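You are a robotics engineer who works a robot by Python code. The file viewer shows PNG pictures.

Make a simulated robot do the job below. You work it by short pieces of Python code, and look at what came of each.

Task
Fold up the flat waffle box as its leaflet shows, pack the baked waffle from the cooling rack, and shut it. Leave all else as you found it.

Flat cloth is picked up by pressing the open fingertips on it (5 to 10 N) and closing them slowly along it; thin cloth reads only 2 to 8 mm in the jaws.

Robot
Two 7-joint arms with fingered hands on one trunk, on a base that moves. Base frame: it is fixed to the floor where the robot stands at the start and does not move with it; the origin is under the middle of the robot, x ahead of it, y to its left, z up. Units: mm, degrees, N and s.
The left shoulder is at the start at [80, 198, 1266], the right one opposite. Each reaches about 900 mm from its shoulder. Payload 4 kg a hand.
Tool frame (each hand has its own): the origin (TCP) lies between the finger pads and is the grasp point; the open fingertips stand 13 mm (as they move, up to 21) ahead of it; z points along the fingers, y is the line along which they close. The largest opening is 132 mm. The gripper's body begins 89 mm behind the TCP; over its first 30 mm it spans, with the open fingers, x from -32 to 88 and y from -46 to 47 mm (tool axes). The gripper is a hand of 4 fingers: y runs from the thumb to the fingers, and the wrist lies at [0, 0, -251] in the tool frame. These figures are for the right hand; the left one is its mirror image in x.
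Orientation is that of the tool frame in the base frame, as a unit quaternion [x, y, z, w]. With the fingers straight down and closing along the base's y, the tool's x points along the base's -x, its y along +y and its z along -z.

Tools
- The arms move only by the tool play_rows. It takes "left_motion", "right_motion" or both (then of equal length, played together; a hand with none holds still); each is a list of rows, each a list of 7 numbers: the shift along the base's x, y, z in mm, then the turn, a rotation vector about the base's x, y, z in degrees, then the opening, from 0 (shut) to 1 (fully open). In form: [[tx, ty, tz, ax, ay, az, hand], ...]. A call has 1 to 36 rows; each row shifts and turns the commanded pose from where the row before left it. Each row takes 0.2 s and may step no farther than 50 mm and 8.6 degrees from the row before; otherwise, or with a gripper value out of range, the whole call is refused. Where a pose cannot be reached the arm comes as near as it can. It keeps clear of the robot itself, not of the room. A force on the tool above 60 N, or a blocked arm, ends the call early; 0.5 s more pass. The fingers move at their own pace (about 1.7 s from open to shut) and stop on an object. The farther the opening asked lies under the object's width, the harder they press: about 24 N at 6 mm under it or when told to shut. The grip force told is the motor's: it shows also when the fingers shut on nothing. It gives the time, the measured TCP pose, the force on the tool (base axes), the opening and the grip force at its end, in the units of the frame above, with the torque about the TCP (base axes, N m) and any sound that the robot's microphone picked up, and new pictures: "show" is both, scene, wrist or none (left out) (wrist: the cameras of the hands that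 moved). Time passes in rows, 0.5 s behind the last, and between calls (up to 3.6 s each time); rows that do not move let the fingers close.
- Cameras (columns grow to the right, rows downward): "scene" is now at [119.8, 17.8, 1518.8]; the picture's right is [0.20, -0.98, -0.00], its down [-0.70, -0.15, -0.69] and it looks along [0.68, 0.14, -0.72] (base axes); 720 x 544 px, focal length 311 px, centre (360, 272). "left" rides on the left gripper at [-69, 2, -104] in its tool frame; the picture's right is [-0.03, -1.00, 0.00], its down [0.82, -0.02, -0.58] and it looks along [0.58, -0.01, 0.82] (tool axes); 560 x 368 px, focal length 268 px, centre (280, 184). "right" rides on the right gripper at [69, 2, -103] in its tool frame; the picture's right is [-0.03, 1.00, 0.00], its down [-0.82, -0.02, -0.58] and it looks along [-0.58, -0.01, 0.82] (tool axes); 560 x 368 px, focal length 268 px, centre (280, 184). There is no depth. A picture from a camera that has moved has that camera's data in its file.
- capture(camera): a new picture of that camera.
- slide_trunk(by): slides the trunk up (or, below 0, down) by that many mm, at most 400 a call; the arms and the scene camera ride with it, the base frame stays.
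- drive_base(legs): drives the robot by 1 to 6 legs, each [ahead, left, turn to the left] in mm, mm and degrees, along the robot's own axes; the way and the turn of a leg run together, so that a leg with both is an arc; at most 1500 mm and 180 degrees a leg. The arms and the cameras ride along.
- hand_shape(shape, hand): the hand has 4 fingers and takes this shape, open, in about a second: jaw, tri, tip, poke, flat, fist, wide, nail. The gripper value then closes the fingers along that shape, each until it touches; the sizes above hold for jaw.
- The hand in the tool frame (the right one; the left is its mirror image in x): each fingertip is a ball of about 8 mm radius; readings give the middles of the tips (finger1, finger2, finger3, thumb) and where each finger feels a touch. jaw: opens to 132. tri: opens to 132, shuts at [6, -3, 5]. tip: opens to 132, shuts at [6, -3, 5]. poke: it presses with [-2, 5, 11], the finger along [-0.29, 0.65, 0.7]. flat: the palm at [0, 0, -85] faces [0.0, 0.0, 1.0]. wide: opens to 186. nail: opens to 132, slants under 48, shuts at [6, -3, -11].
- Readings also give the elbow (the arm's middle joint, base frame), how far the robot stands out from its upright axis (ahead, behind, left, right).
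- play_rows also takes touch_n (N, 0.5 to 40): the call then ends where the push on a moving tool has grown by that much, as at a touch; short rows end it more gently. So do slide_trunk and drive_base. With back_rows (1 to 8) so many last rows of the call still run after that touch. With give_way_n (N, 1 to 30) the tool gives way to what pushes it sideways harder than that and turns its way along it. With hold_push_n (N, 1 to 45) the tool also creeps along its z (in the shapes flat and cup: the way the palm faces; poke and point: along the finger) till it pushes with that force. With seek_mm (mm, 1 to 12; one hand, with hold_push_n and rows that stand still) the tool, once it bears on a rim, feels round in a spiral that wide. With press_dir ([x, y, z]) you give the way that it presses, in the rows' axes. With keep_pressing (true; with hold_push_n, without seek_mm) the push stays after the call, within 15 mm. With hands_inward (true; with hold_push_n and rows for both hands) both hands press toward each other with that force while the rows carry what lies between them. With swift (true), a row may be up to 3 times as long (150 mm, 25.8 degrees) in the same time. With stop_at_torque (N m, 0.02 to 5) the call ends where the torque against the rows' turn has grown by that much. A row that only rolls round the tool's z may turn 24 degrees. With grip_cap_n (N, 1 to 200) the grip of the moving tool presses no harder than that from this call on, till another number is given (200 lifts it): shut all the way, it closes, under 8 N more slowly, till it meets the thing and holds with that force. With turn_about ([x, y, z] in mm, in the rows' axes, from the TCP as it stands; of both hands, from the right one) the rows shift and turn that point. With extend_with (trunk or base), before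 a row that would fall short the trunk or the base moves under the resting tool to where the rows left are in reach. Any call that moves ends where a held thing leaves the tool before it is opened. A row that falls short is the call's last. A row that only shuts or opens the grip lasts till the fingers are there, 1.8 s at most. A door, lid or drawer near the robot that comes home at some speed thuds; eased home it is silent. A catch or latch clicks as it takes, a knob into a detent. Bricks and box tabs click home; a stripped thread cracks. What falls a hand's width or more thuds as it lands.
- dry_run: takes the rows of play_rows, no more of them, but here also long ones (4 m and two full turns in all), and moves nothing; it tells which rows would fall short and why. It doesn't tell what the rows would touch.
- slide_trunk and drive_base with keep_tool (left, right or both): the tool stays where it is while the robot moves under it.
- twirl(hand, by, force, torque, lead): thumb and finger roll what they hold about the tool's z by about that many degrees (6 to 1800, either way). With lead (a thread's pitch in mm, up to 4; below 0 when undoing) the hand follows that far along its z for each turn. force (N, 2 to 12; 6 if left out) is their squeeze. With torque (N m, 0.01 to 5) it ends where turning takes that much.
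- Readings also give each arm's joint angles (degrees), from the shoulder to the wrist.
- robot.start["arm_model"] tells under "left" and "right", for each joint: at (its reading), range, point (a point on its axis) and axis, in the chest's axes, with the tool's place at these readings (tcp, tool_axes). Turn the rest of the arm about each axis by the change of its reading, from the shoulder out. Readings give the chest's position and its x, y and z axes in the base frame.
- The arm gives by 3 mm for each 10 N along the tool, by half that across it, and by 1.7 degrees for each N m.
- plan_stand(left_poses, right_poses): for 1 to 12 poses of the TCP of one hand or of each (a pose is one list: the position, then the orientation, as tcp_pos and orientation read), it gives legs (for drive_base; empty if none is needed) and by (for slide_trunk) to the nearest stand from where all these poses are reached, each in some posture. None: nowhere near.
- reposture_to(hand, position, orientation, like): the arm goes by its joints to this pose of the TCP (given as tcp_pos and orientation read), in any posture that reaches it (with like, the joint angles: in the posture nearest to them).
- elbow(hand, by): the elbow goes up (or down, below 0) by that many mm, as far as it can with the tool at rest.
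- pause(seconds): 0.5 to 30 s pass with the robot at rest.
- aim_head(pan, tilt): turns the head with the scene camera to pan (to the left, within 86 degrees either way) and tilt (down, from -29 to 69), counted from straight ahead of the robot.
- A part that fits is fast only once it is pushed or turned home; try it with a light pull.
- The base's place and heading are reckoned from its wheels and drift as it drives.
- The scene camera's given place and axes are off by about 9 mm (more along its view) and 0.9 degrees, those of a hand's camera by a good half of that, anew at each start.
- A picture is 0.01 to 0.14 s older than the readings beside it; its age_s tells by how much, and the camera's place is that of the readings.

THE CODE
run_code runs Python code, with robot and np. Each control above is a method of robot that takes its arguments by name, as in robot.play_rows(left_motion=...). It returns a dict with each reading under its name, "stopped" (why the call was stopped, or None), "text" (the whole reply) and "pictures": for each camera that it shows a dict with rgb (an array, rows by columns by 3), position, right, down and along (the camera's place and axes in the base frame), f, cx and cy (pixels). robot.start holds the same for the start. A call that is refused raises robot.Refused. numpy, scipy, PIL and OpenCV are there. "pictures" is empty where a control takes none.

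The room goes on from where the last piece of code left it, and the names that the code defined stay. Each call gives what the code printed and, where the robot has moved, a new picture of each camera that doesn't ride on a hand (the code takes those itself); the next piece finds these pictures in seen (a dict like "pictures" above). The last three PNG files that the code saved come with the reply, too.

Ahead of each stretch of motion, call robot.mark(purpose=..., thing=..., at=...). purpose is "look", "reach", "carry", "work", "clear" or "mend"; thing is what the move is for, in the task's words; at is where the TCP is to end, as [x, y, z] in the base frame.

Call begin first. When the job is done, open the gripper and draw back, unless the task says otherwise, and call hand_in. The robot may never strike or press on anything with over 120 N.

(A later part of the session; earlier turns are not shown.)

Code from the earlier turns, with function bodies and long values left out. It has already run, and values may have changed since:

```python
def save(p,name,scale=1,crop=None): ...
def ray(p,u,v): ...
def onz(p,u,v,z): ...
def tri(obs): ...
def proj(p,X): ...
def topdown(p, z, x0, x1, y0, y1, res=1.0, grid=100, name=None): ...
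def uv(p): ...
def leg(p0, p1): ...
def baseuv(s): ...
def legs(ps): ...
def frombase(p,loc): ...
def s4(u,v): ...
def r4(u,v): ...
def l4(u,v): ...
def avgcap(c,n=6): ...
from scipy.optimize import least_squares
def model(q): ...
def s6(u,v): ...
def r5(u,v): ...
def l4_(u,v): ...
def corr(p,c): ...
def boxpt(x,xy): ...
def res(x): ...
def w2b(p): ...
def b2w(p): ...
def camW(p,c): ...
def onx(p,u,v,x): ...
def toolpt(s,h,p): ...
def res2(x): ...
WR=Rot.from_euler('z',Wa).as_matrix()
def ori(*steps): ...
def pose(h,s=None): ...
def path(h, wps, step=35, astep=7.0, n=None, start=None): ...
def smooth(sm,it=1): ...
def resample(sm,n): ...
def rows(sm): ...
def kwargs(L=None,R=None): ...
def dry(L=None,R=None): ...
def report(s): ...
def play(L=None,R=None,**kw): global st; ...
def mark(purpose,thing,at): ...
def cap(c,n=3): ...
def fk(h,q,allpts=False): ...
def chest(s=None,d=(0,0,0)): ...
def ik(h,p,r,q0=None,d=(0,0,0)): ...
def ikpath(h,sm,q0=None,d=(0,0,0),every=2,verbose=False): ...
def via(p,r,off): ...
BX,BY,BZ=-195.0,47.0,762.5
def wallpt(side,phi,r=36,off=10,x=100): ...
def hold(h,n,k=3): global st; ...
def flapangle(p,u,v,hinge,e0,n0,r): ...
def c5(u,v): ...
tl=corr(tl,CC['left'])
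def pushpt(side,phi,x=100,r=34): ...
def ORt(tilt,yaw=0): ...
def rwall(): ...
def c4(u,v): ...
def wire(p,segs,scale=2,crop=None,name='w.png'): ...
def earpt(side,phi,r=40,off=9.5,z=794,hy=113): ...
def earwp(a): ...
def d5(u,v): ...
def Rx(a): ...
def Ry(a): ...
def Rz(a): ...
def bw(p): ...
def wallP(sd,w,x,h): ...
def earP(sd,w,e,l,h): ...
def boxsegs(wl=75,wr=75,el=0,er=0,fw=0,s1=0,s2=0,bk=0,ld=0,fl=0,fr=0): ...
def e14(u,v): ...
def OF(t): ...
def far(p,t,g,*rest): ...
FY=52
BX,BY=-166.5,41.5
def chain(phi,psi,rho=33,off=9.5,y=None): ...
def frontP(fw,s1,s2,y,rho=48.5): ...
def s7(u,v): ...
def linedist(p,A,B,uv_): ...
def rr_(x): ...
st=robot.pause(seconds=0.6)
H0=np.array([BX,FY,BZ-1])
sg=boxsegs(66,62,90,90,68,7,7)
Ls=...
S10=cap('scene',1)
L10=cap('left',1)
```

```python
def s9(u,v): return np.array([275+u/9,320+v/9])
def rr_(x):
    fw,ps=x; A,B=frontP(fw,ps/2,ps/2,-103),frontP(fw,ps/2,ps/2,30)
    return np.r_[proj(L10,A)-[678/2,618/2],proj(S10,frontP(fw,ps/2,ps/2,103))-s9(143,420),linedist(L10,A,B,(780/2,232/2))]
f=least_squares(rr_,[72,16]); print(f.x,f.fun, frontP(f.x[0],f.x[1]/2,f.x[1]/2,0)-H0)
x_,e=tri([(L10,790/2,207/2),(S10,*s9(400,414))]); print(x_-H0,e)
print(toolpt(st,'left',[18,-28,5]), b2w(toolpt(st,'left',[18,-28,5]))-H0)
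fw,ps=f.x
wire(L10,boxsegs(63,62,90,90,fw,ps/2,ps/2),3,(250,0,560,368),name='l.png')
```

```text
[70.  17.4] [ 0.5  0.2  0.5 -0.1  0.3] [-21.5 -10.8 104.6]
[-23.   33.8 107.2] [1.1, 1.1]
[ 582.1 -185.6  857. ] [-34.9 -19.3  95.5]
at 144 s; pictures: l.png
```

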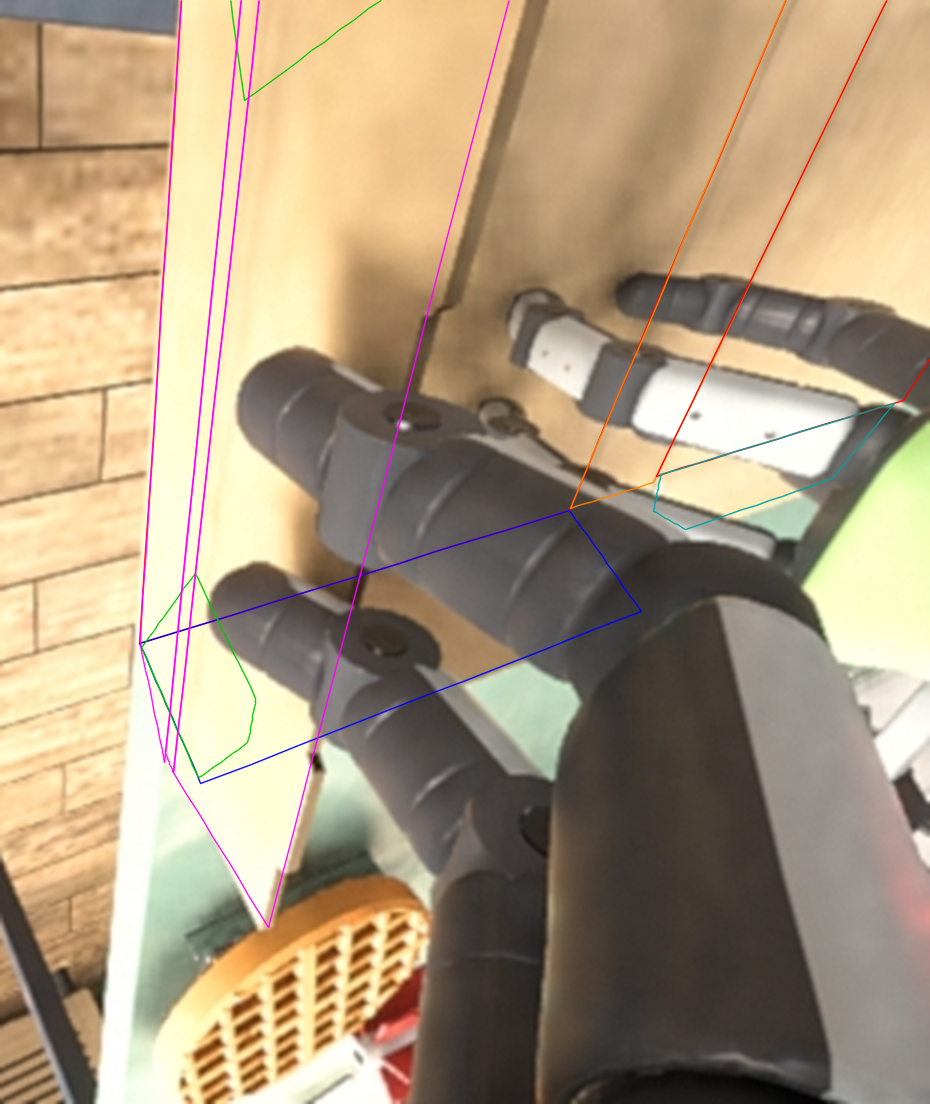

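```python
def rollpt(phi,psi):
    ab=phi+psi
    if ab<130: return chain(phi,psi,48.5,1.0)+8*np.array([-np.cos(np.radians(40)),0,np.sin(np.radians(40))])
    return chain(phi,psi,47.5-0.14*(ab-130),9.0)
W_=[(70,17),(76,22),(82,28),(86,35),(88,44),(89,54),(89,65)]
print([(rollpt(*w)-H0).round(1).tolist() for w in W_])
Ls=path('left',[far(rollpt(70,17)+[-6,0,0],25,0.3,10)]+[far(rollpt(*w)-[0,0,1],25,0.3,8) for w in W_])
mark('work','inner wall',Ls[-1][0])
play(L=Ls); print(st['left_fingertips'])
S10=cap('scene',1); L10=cap('left',1)
sg=boxsegs(63,62,90,90,89,32,33)
wire(L10,sg,2,name='l.png'); wire(S10,sg,9,(275,320,415,400),'a.png')
```

```text
[[-29.0, 0.0, 109.6], [-13.4, 0.0, 111.1], [3.0, 0.0, 109.9], [16.0, 0.0, 106.3], [25.5, 0.0, 100.1], [33.2, 0.0, 93.4], [38.5, 0.0, 85.8]]
t 147.4 stopped: None
left [-155.    52.7  843.1] z [0.43, 0.0, -0.91] F [-1.5 -0.4  4.4] T [0.08, -0.14, 0.05] w 40.1 gf 0.0 j [-40.8, -29.9, 25.9, 124.3, 119.0, 125.5, -8.1]
right [ -9.5  18.1 777.3] z [0.0, 0.0, -1.0] F [-0.5 -2.9 25.1] T [-0.12, 0.38, 0.03] w 33.0 gf 0.0 j [-27.5, 1.9, 54.4, 40.0, 140.1, 118.3, -13.5]
  > left_touch: [-, -, -, [-18.4, -31.7, 14.4]]
  > right_still pressing with: 26
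  > right_touch: [[19.2, 24.1, 13.7], [-18.1, 23.8, 13.1], [-17.5, -23.9, 14.6], -]
  > left joints allow a turn about the tool's z of: [180.0, -180.0]
[[-18.2, 27.0, 5.0], [17.8, 26.8, 5.0], [18.4, -27.9, 5.0], [-18.7, -29.9, 4.9]]
at 148 s; pictures: scene, l.png, a.png
```

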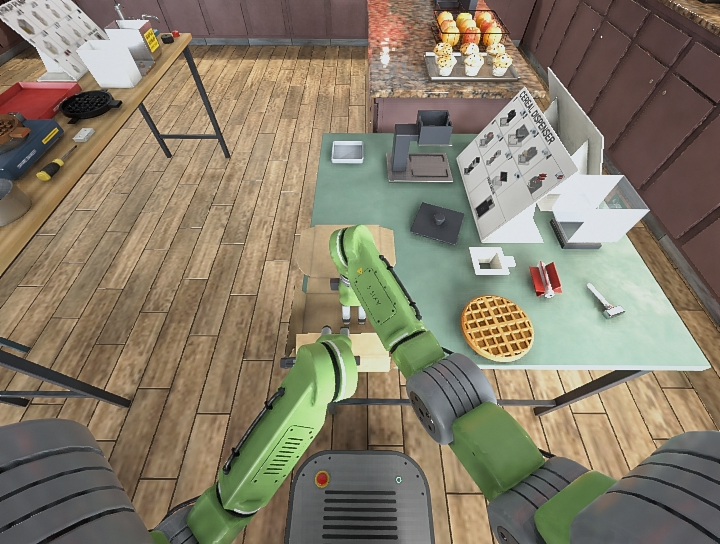

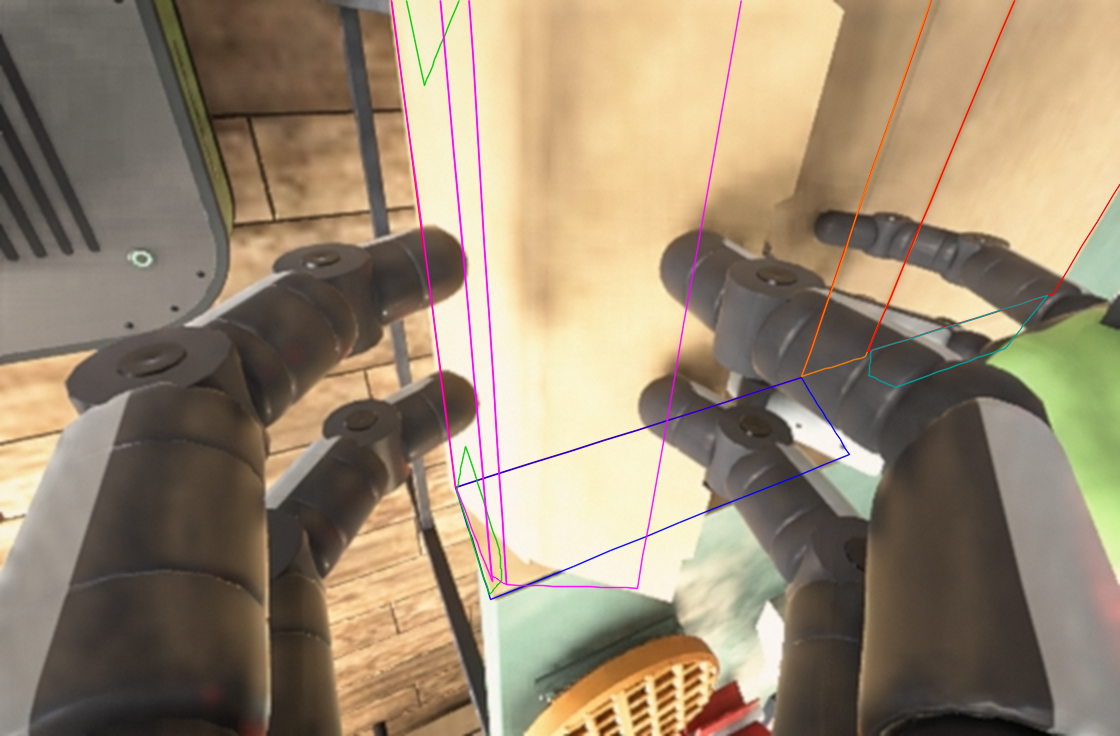

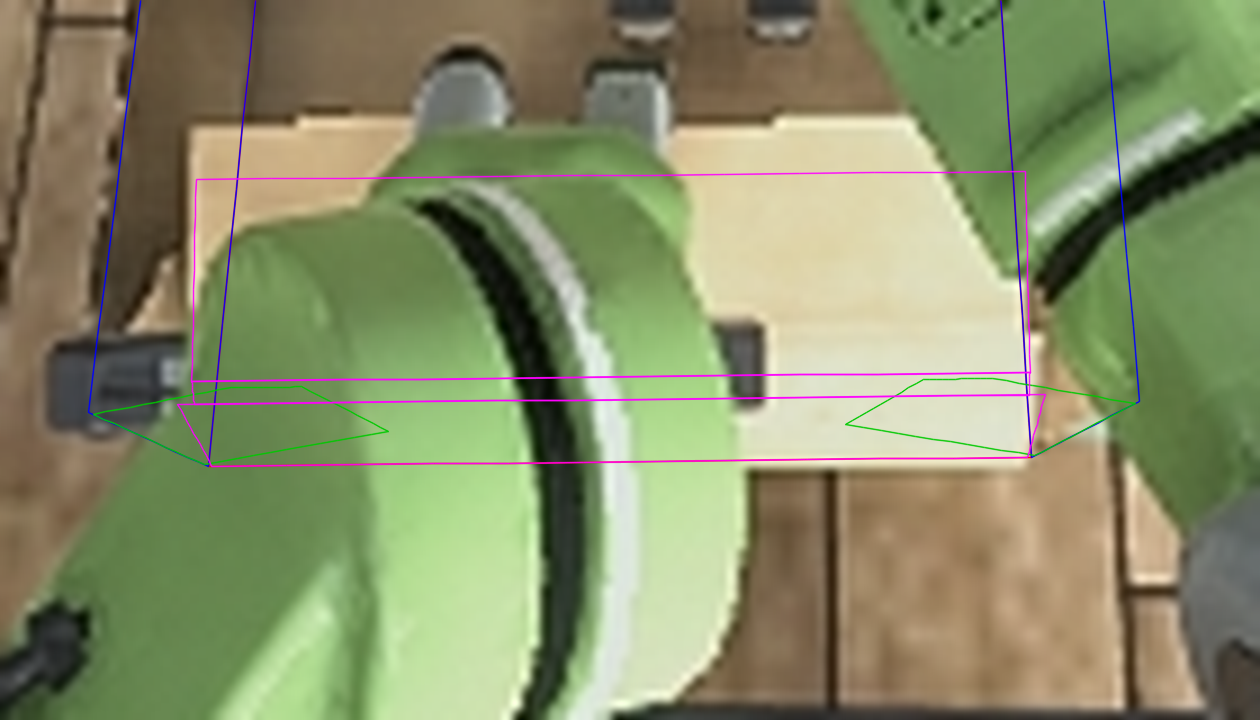

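```python
def rr_(x):
    fw,ps=x; A,B=frontP(fw,ps/2,ps/2,-103),frontP(fw,ps/2,ps/2,30)
    return np.r_[proj(L10,A)-[671/2,601/2],proj(S10,frontP(fw,ps/2,ps/2,103))-s9(188,126),linedist(L10,A,B,(772/2,215/2))]
f=least_squares(rr_,[100,40]); print(f.x,f.fun, frontP(f.x[0],f.x[1]/2,f.x[1]/2,0)-H0)
for g,pts in [(1,[(137,268,-28),(58,381,-29),(985,285,-28)]),(0.5,[(249,264,-28),(79,374,-29),(833,280,-28)]),(0.3,[(320,258,-28),(152,358,-29),(771,276,-28)]),(0,[(432,256,-28),(280,343,-29),(654,272,-28)])]:
    print(g,[onx(tl,u/2,v/2,x)[1:].round(1).tolist() for u,v,x in pts])
```

```text
[109.7  24.9] [1.5 0.4 0.6 0.3 0.8] [55.4 -9.8 89.8]
1 [[66.9, -23.9], [55.3, -54.4], [-67.3, -21.6]]
0.5 [[51.0, -21.3], [54.1, -53.0], [-42.5, -21.3]]
0.3 [[41.0, -18.3], [48.3, -49.6], [-32.7, -20.4]]
0 [[23.1, -16.2], [35.4, -45.8], [-13.6, -20.1]]
at 148 s; pictures: none, as the robot has not moved
```

```python
Ls=path('left',[far(H0+[33,0,90],31,0.42,30),far(H0+[29,0,94],38,0.56,30),far(H0+[26,0,97],45,0.7,30),far(H0+[24,0,99],52,0.85,30),far(H0+[23,0,101],58,1.0,30),far(H0+[23,0,102],62,1.0,30,3)],astep=5)
Ls2=path('left',[far(H0+[32,0,106],62,1.0,6),far(H0+[50,0,106],62,1.0,6),far(H0+[46,0,99],62,1.0,4)],start=Ls[-1][:2]); Ls2=[(a[0],a[1],1.0) for a in Ls2]
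print(len(Ls),len(Ls2)); dry(L=Ls+Ls2[1:])
q,e=ikpath('left',Ls+Ls2,every=4,verbose=True)
print(Ls2[-1][0]-H0, Ls2[-1][0]+Ls2[-1][1].apply([0,74,5])-H0, Ls2[-1][0]+Ls2[-1][1].apply([0,0,-251]))
```

```text
14 9
every row is in reach
left fingertips at the last pose, as now bent (base frame): [[555.0, -143.0, 768.0], [589.0, -153.0, 768.0], [597.0, -128.0, 817.0], [561.0, -117.0, 816.0]]
[-155.    52.7  843.1] [-40. -30.  26. 124. 119. 126.  -9.] 0.0
[-176.    52.   831.8] [-55. -36.  17. 130. 116. 106.  17.] 0.0
[-185.9   52.   813.1] [-72. -38.  10. 126. 101.  97.  44.] 0.0
[-184.1   52.   801.1] [-79. -37.   6. 120.  90.  97.  56.] 0.0
[-173.7   52.   804.5] [-76. -36.   6. 120.  91.  93.  56.] 0.0
[-157.    52.   802.2] [-70. -35.   6. 119.  94.  87.  56.] 0.0
[-159.7   52.   797.5] [-71. -35.   5. 118.  94.  87.  57.] 0.0
[ 6.8  0.  36. ] [-23.5   0.  -31.7] [-381.3   52.   915.3]
at 148 s; pictures: scene
```

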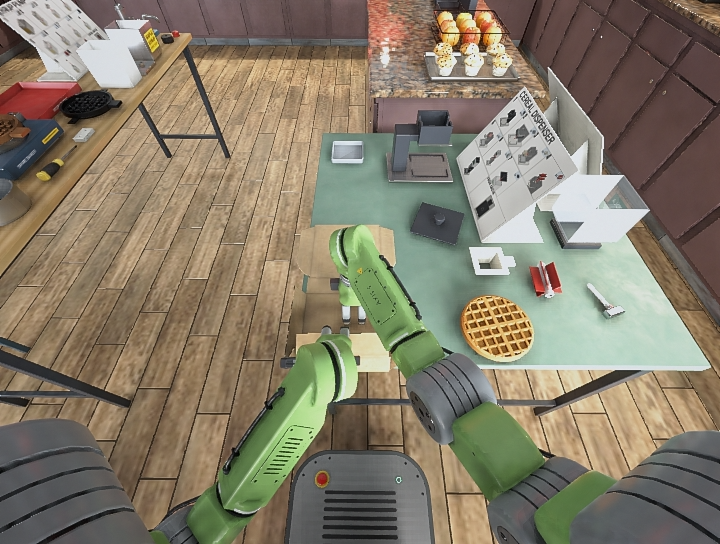

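```python
mark('mend','inner wall',Ls2[-1][0])
play(L=Ls); print(st['left_fingertips'])
S10=cap('scene',1); L10=cap('left',1)
sg=boxsegs(63,62,100,100,97,12,12)
wire(L10,sg,2,name='l.png'); wire(S10,sg,9,(275,320,415,400),'a.png')
```

```text
t 150.7 stopped: None
left [-181.3   51.2  796.8] z [0.88, -0.0, -0.47] F [-1.5  0.5  2.1] T [0.0, -0.12, 0.01] w 131.2 gf 0.1 j [-80.2, -35.5, 4.0, 119.3, 88.5, 97.1, 58.1]
right [ -9.5  18.3 777.2] z [0.0, 0.0, -1.0] F [-0.9 -3.5 26.4] T [-0.18, 0.47, 0.02] w 33.0 gf 0.1 j [-27.5, 2.0, 54.4, 39.8, 140.0, 118.5, -13.5]
  > left_touch: [-, -, [17.8, -75.3, 10.8], [-19.4, -76.3, 10.4]]
  > right_still pressing with: 26
  > right_touch: [[18.2, 24.1, 13.6], [-18.4, 24.1, 13.8], [-18.1, -23.6, 14.2], -]
  > left joints allow a turn about the tool's z of: [230.0, -110.0]
[[-18.0, 73.5, 6.3], [16.7, 74.2, 5.8], [17.9, -75.2, 4.2], [-19.6, -75.5, 4.4]]
at 151 s; pictures: scene, l.png, a.png
```

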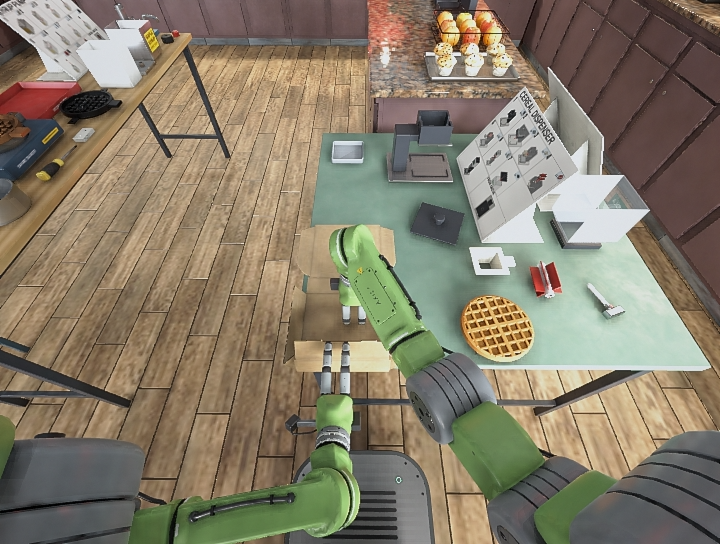

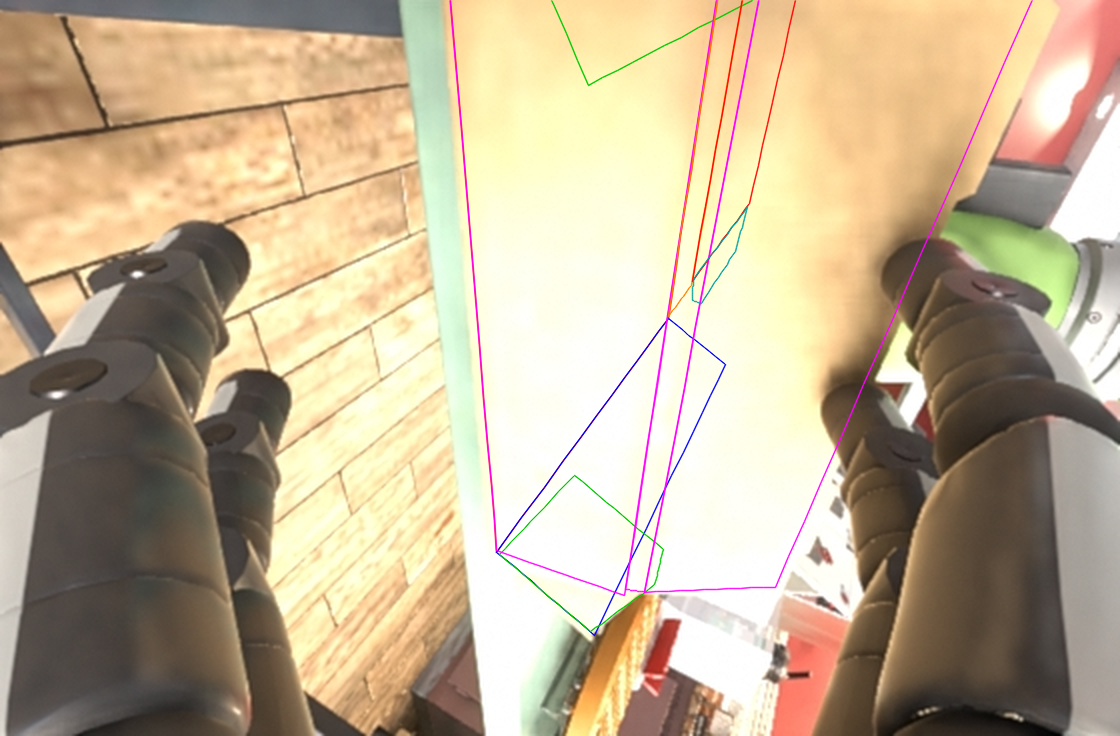

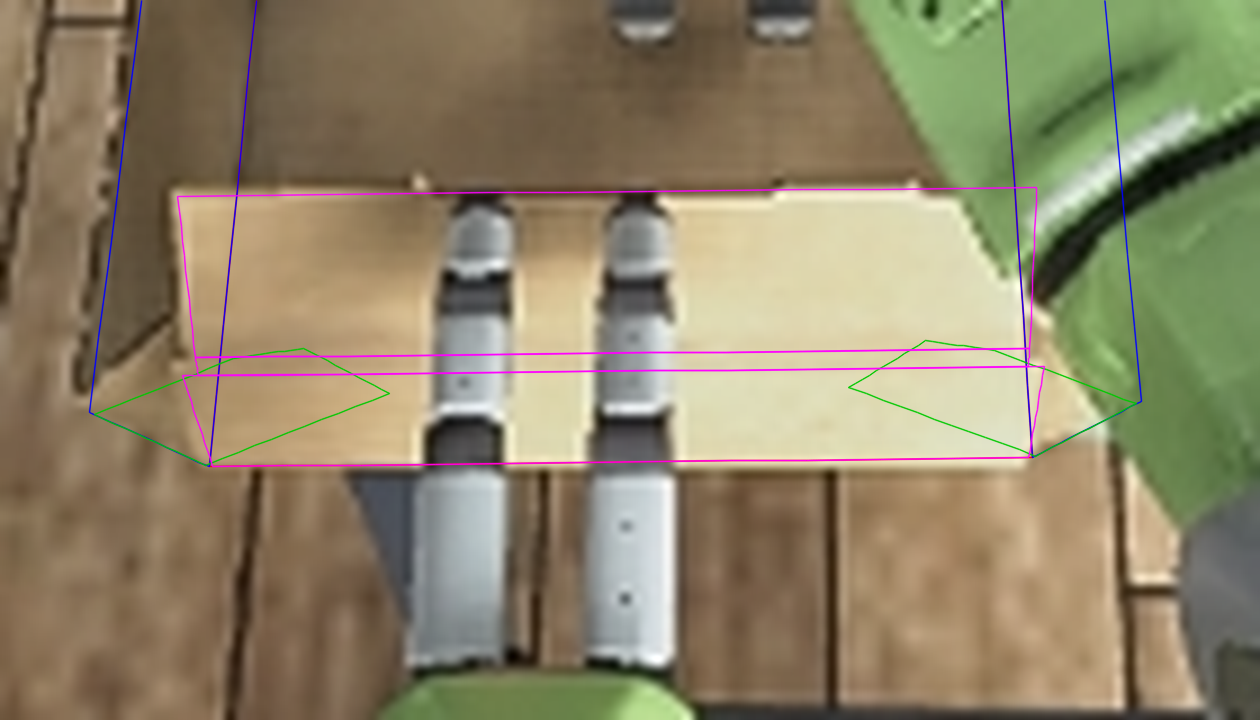

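```python
Ls=path('left',[far(H0+[31,0,106],62,1.0,6),far(H0+[50,0,107],62,1.0,7),far(H0+[49,0,103],62,1.0,4)])
play(L=Ls); print(st['left_fingertips'])
S10=cap('scene',1); L10=cap('left',1)
sg=boxsegs(63,62,100,100,90,17,17)
wire(L10,sg,2,name='l.png'); wire(S10,sg,9,(275,320,415,400),'a.png')
```

```text
t 152.7 stopped: None
left [-159.5   52.3  802.3] z [0.88, -0.0, -0.47] F [-0.5  0.3 -1. ] T [0.01, -0.01, 0.03] w 132.1 gf 0.2 j [-71.1, -34.9, 4.4, 119.6, 93.7, 87.6, 56.2]
right [ -9.5  18.3 777.3] z [-0.0, 0.0, -1.0] F [-1.  -4.2 26.9] T [-0.07, 0.51, 0.07] w 32.7 gf 0.0 j [-27.5, 2.1, 54.4, 39.7, 140.1, 118.5, -13.6]
  > right_still pressing with: 26
  > right_touch: [[19.1, 23.4, 14.0], [-18.0, 24.2, 13.9], [-17.7, -23.5, 13.5], -]
  > left joints allow a turn about the tool's z of: [230.0, -110.0]
[[-18.0, 73.5, 6.3], [16.7, 74.2, 5.8], [17.9, -73.7, 5.1], [-18.9, -73.3, 4.6]]
at 153 s; pictures: scene, l.png, a.png
```

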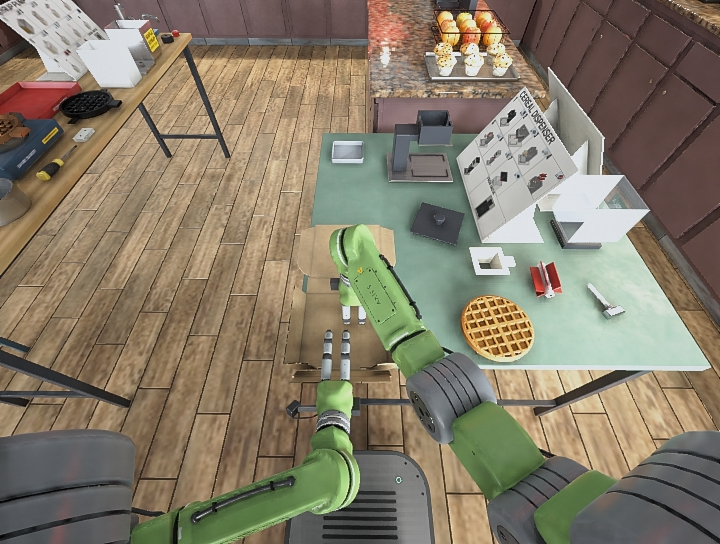

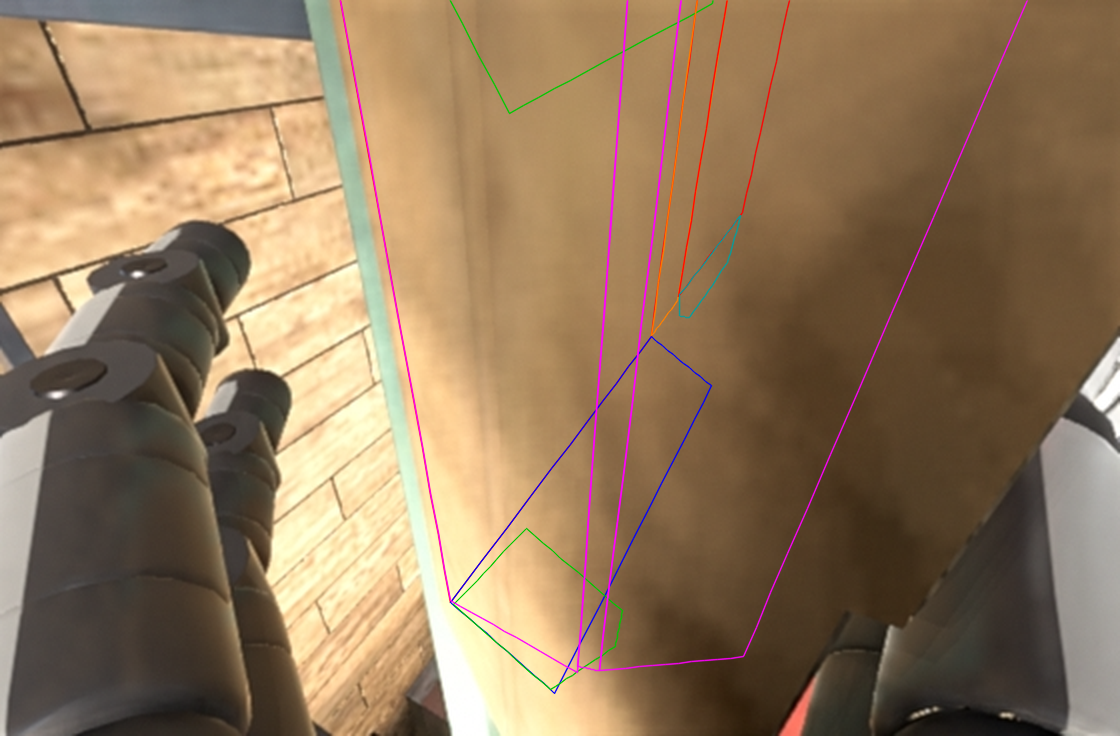

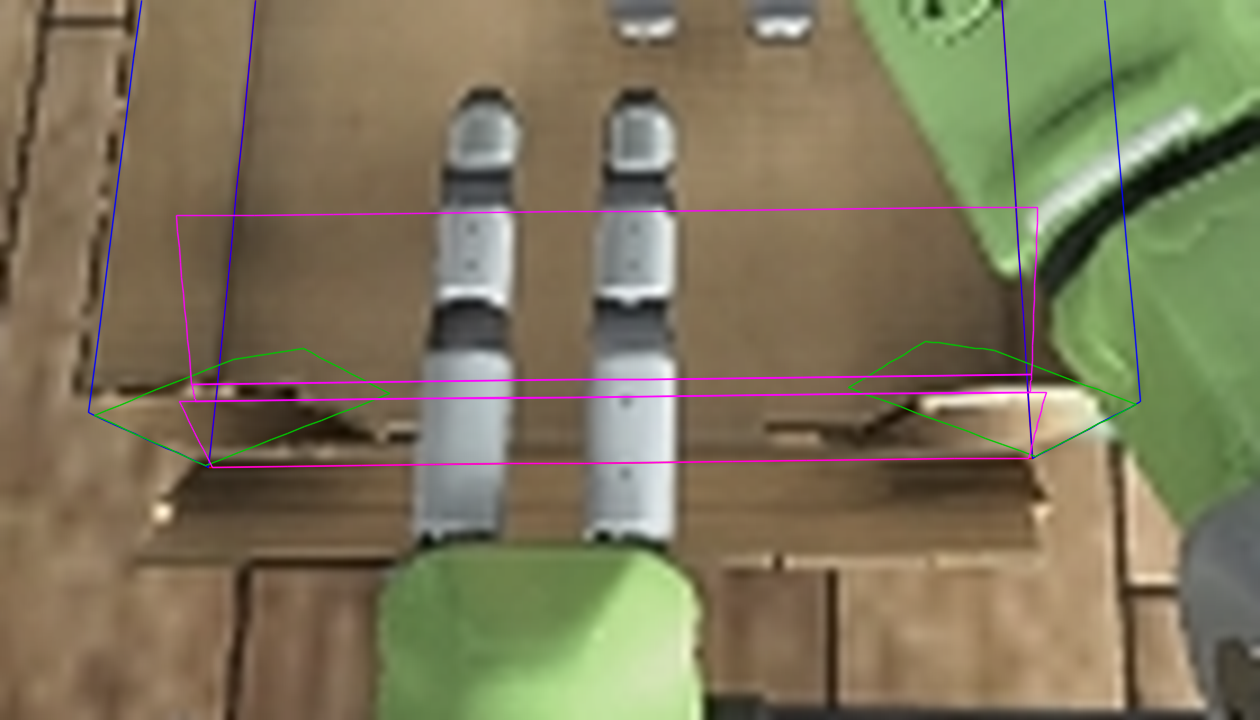

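```python
def rr_(x):
    fw,ps=x
    return np.r_[proj(S10,frontP(fw,ps/2,ps/2,103))-s9(135,560),proj(S10,frontP(fw,ps/2,ps/2,-103))-s9(1037,555),proj(S10,bw(Ry(fw)@np.array([-52.4,107,0])))-s9(160,512),linedist(L10,frontP(fw,ps/2,ps/2,-30),frontP(fw,ps/2,ps/2,30),(848/2,610/2))]
f=least_squares(rr_,[55,5]); print(f.x,f.fun, frontP(f.x[0],f.x[1]/2,f.x[1]/2,0)-H0)
FY=41.5+32; H0=np.array([BX,FY,BZ-1])
Ls=smooth(path('left',[far(H0+[25,-18,113],54,0.92,20),far(H0+[-20,-10,116],43,0.72,20),far(H0+[-62,-3,114],32,0.45,20),far(H0+[-80,0,100],26,0.3,14),far(H0+[-76,0,86],25,0.3,8)]))
pr,rr=pose('right'); ORb=OF(23)
RB=np.array([BX+122,BY-50,781.])
Rs=smooth(path('right',[(pr+[0,0,22],rr,0.2,8),(RB+[8,6,22],OF(18),0.0,6),(RB+[0,0,12],ORb,0.0,5)]))
print(len(Ls),len(Rs)); dry(Ls,Rs)
```

```text
[53.2 17.5] [ 0.7  0.5  2.5 -0.1  1.4  3.5 -0.6] [-50.7 -11.1  93.9]
11 13
every row is in reach
left fingertips at the last pose, as now bent (base frame): [[491.0, -297.0, 803.0], [525.0, -306.0, 804.0], [560.0, -177.0, 867.0], [525.0, -167.0, 867.0]]
right fingertips at the last pose, as now bent (base frame): [[676.0, -73.0, 764.0], [641.0, -63.0, 764.0], [653.0, -20.0, 784.0], [688.0, -30.0, 784.0]]
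at 153 s; pictures: scene
```

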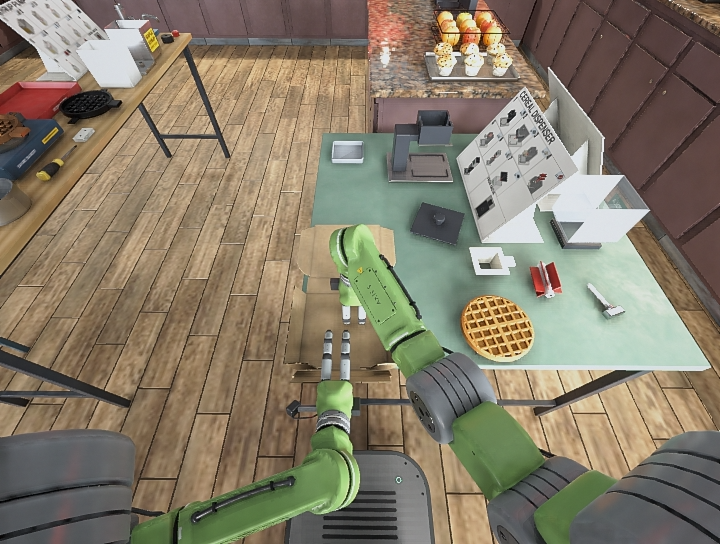

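```python
mark('mend','inner wall',Ls[-1][0])
play(Ls,Rs)
st=robot.play_rows(right_motion=[[0,0,0,0,0,0,0]]*5,hold_push_n=22,keep_pressing=True,press_dir=[0,0,-1]); report(st)
print(st['left_fingertips'],st['right_fingertips'])
S10=cap('scene',1); L10=cap('left',1); R10=cap('right',1)
sg=boxsegs(63,62,88,88,53,9,9)
wire(L10,sg,2,name='l.png'); wire(S10,sg,5,(240,220,460,430),'a.png'); wire(R10,sg,2,name='r.png')
```

```text
t 156.2 stopped: None
left [-268.7   73.7  840.8] z [0.42, 0.0, -0.91] F [ 0.1 -0.3 -0.2] T [-0.02, -0.01, 0.01] w 39.7 gf 0.0 j [-67.3, -45.6, 21.7, 138.2, 109.0, 130.3, 13.2]
right [-47.5 -10.1 779.2] z [0.39, 0.0, -0.92] F [ 0.5 -0.3 -0.1] T [-0.01, -0.0, -0.01] w 0.0 gf 24.0 j [-33.8, -28.7, 58.6, 71.3, 137.5, 98.2, 2.8]
  > left joints allow a turn about the tool's z of: [190.0, -160.0]
  > right joints allow a turn about the tool's z of: [170.0, -180.0]
t 157.4 stopped: None
left [-269.7   72.3  841.2] z [0.42, 0.01, -0.91] F [-0.2  0.9  0.6] T [0.02, -0.0, 0.02] w 39.7 gf 0.0 j [-67.2, -45.5, 21.6, 138.2, 109.1, 130.1, 13.3]
right [-46.9  -8.4 775.5] z [0.4, 0.0, -0.92] F [-5.4 -3.8 23.1] T [-0.05, 0.1, 0.03] w 0.0 gf 24.1 j [-33.9, -28.2, 57.4, 71.2, 138.0, 96.5, 3.9]
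  > left_mean force: [0.01, -0.04, -0.03]
  > right_mean force: [1.2, -3.19, 13.78]
  > right_still pressing with: 22
  > right joints allow a turn about the tool's z of: [170.0, -180.0]
[[-18.3, 28.5, 5.1], [18.1, 27.9, 5.1], [18.2, -28.4, 4.4], [-18.5, -28.1, 4.8]] [[17.6, 4.0, 3.3], [-17.2, 4.1, 2.9], [-18.8, -5.5, 4.9], [17.6, -5.1, 4.0]]
at 157 s; pictures: scene, l.png, a.png, r.png
```

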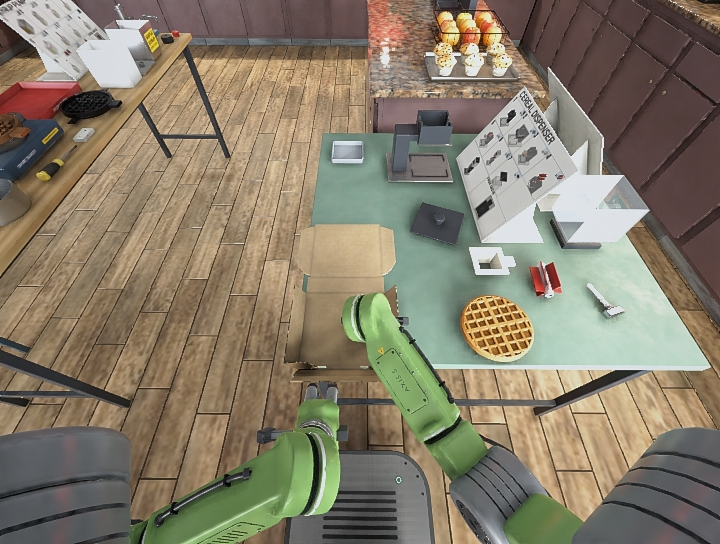

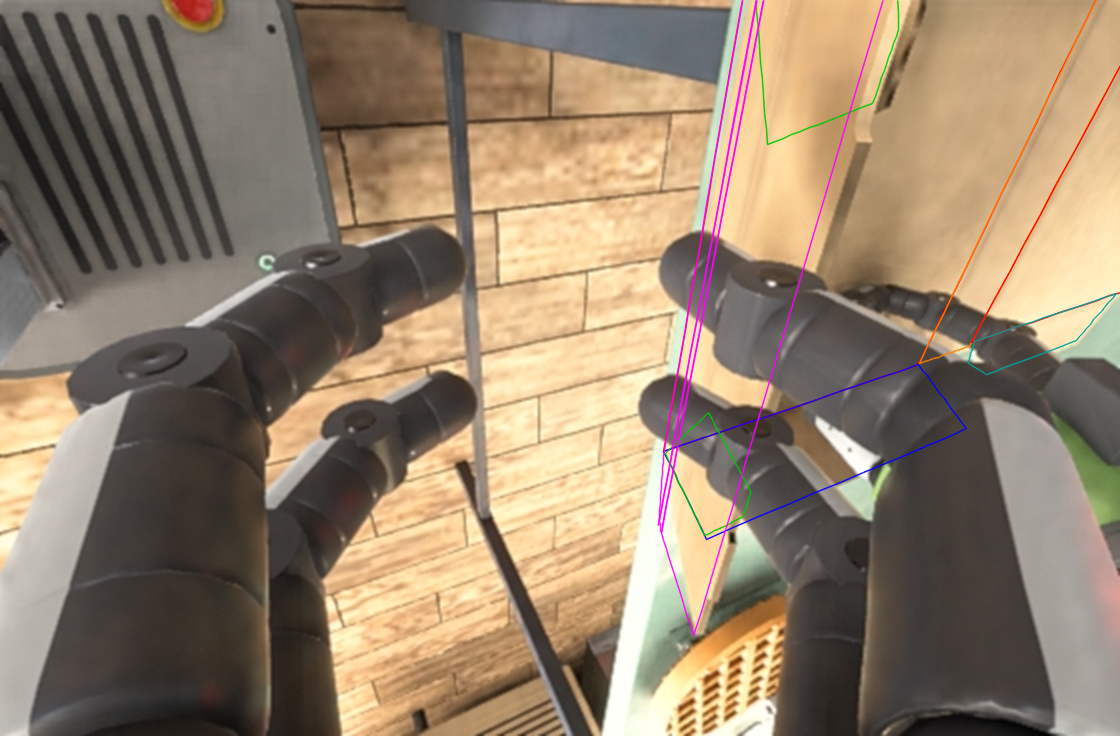

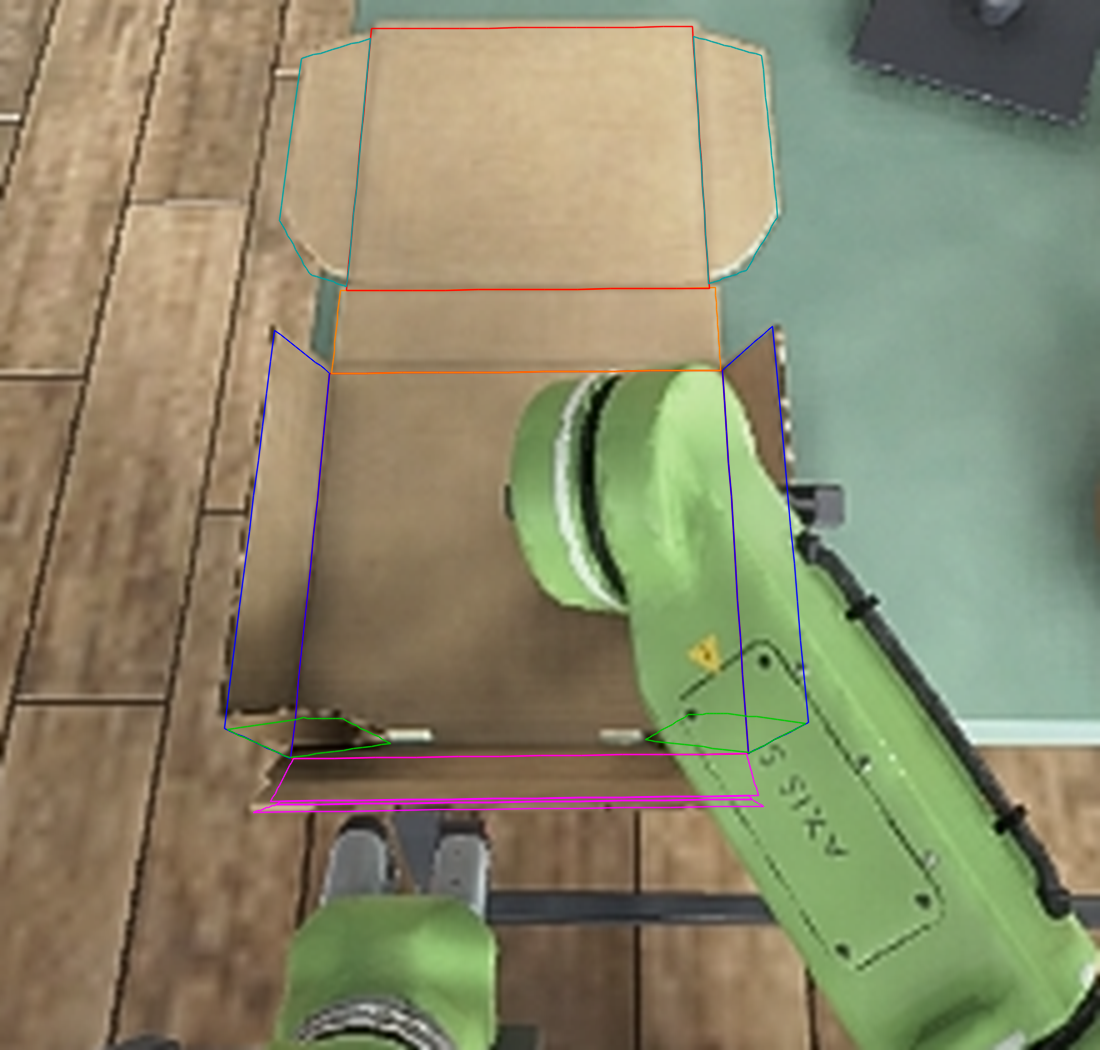

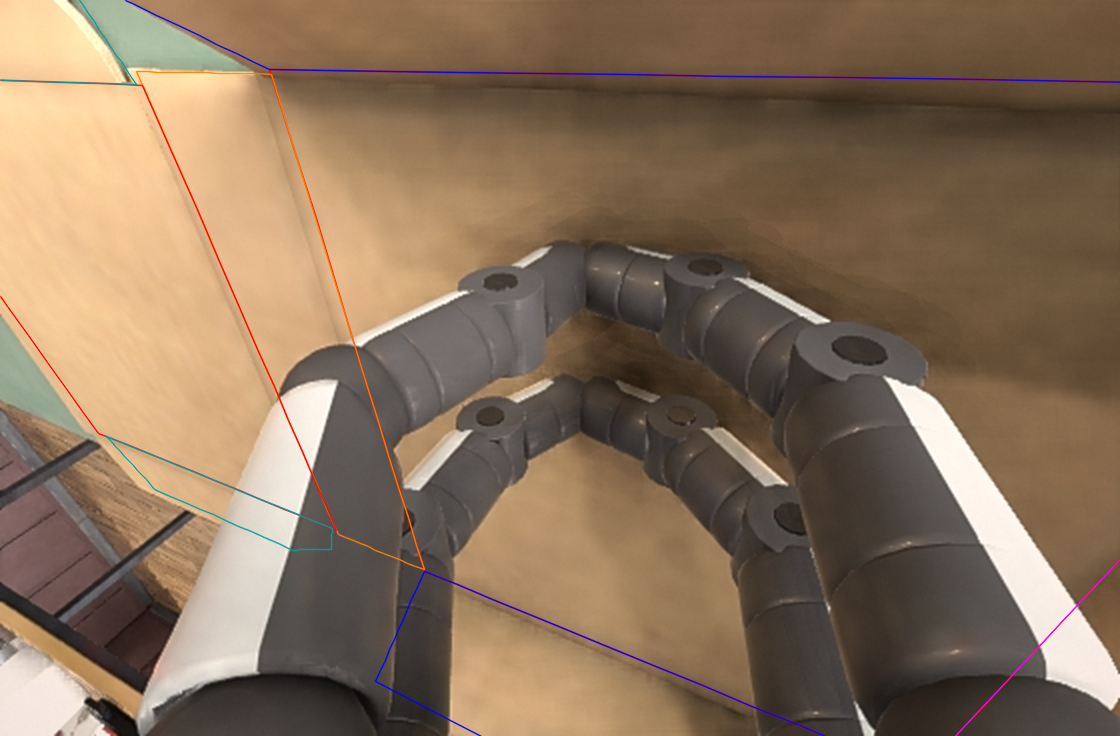

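```python
BX=-164.0; H0=np.array([BX,FY,BZ-1])
from scipy.optimize import brentq
def onstop(psi):
    def f(phi):
        e=chain(phi,psi,51,0)-H0; return e[0]-(47-0.41*(e[2]-58))
    return brentq(f,50,120)
print([(p,round(onstop(p),1)) for p in (22,30,40,50,60,70,80,90,100,110)])
W_=[(54,17),(66,18),(78,19),(88,21)]+[(onstop(p),p) for p in (26,34,44,55,66,76)]
Ls=path('left',[far(chain(a,b,39,9),25,0.3,11) for a,b in W_])
print([(chain(a,b,39,9)-H0).round().tolist() for a,b in W_]); dry(L=Ls)
mark('work','inner wall',Ls[-1][0])
play(L=Ls); print(st['left_fingertips'])
S10=cap('scene',1); L10=cap('left',1)
sg=boxsegs(63,62,88,88,W_[-1][0],38,38)
wire(L10,sg,2,name='l.png'); wire(S10,sg,9,(275,320,415,400),'a.png')
```

```text
Traceback (most recent call last):
  File "code71", line 8, in <module>
    print([(p,round(onstop(p),1)) for p in (22,30,40,50,60,70,80,90,100,110)])
                    ~~~~~~^^^
  File "code71", line 7, in onstop
    return brentq(f,50,120)
ValueError: f(a) and f(b) must have different signs
at 157 s; pictures: none, as the robot has not moved
```

```python
def onstop(psi):
    best=min(np.arange(60,100,0.25),key=lambda phi:abs((lambda e:e[0]-(47-0.41*(e[2]-58)))(chain(phi,psi,51,0)-H0)))
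    return float(best)
print([(p,round(onstop(p),1),(chain(onstop(p),p,51,0)-H0).round().tolist()) for p in (22,30,40,50,60,70,80,90,100,110,120)])
W_=[(54,17),(66,18),(78,19),(88,21)]+[(onstop(p),p) for p in (26,34,44,55,66,76)]
Ls=path('left',[far(chain(a,b,39,9),25,0.3,11) for a,b in W_])
print([(chain(a,b,39,9)-H0).round().tolist() for a,b in W_]); dry(L=Ls)
```

```text
[(22, 94.0, [28.0, 0.0, 105.0]), (30, 90.8, [29.0, 0.0, 103.0]), (40, 87.0, [30.0, 0.0, 100.0]), (50, 83.5, [31.0, 0.0, 96.0]), (60, 80.8, [34.0, 0.0, 91.0]), (70, 78.8, [36.0, 0.0, 84.0]), (80, 77.8, [39.0, 0.0, 77.0]), (90, 78.2, [43.0, 0.0, 68.0]), (100, 81.5, [48.0, 0.0, 56.0]), (110, 94.8, [57.0, 0.0, 34.0]), (120, 99.0, [54.0, 0.0, 22.0])]
[[-55.0, 0.0, 83.0], [-36.0, 0.0, 92.0], [-15.0, 0.0, 98.0], [3.0, 0.0, 99.0], [14.0, 0.0, 98.0], [15.0, 0.0, 97.0], [16.0, 0.0, 95.0], [18.0, 0.0, 92.0], [20.0, 0.0, 87.0], [23.0, 0.0, 83.0]]
every row is in reach
left fingertips at the last pose, as now bent (base frame): [[527.0, -158.0, 819.0], [562.0, -168.0, 819.0], [575.0, -119.0, 843.0], [541.0, -109.0, 843.0]]
at 157 s; pictures: scene
```

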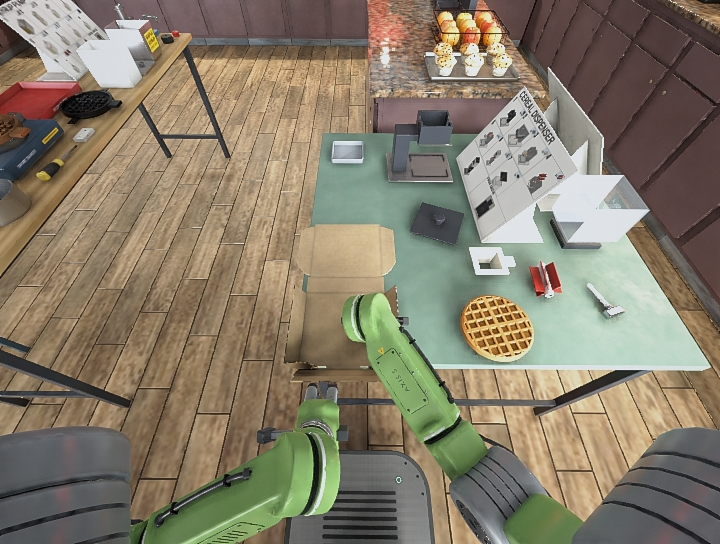

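```python
W_=[(54,17),(66,18),(78,19),(88,20),(95,21)]
Ls=path('left',[far(chain(a,b,43,9),25,0.3,11) for a,b in W_]+[(None,None,None,10,2)])
mark('work','inner wall',Ls[-1][0])
play(L=Ls); print(st['left_fingertips'])
S10=cap('scene',1); L10=cap('left',1)
sg=boxsegs(63,62,100,100,95,10,11)
wire(L10,sg,2.5,name='l.png'); save(L10,'b.png',4,(280,60,560,368))
```

```text
t 160.9 stopped: None
left [-175.1   74.9  856.8] z [0.42, 0.0, -0.91] F [-4.3 -0.6  1.3] T [0.0, -0.05, -0.05] w 38.1 gf 0.0 j [-39.7, -35.8, 27.8, 129.6, 118.3, 127.3, -10.9]
right [-46.7  -8.3 775.5] z [0.4, 0.0, -0.92] F [-3.3 -2.6 22.8] T [-0.08, 0.28, -0.03] w 0.0 gf 24.4 j [-33.8, -28.0, 57.5, 70.9, 138.0, 96.7, 3.7]
  > left_mean force: [-1.15, -3.29, 0.28]
  > left_touch: [-, -, [19.0, -34.2, 8.7], [-17.1, -29.2, 13.4]]
  > right_mean force: [2.16, -4.37, 21.73]
  > right_still pressing with: 22
  > left joints allow a turn about the tool's z of: [110.0, -170.0]
[[-18.3, 28.5, 5.1], [18.1, 27.9, 5.1], [18.0, -26.8, 4.8], [-17.6, -27.1, 4.7]]
at 161 s; pictures: scene, l.png, b.png
```

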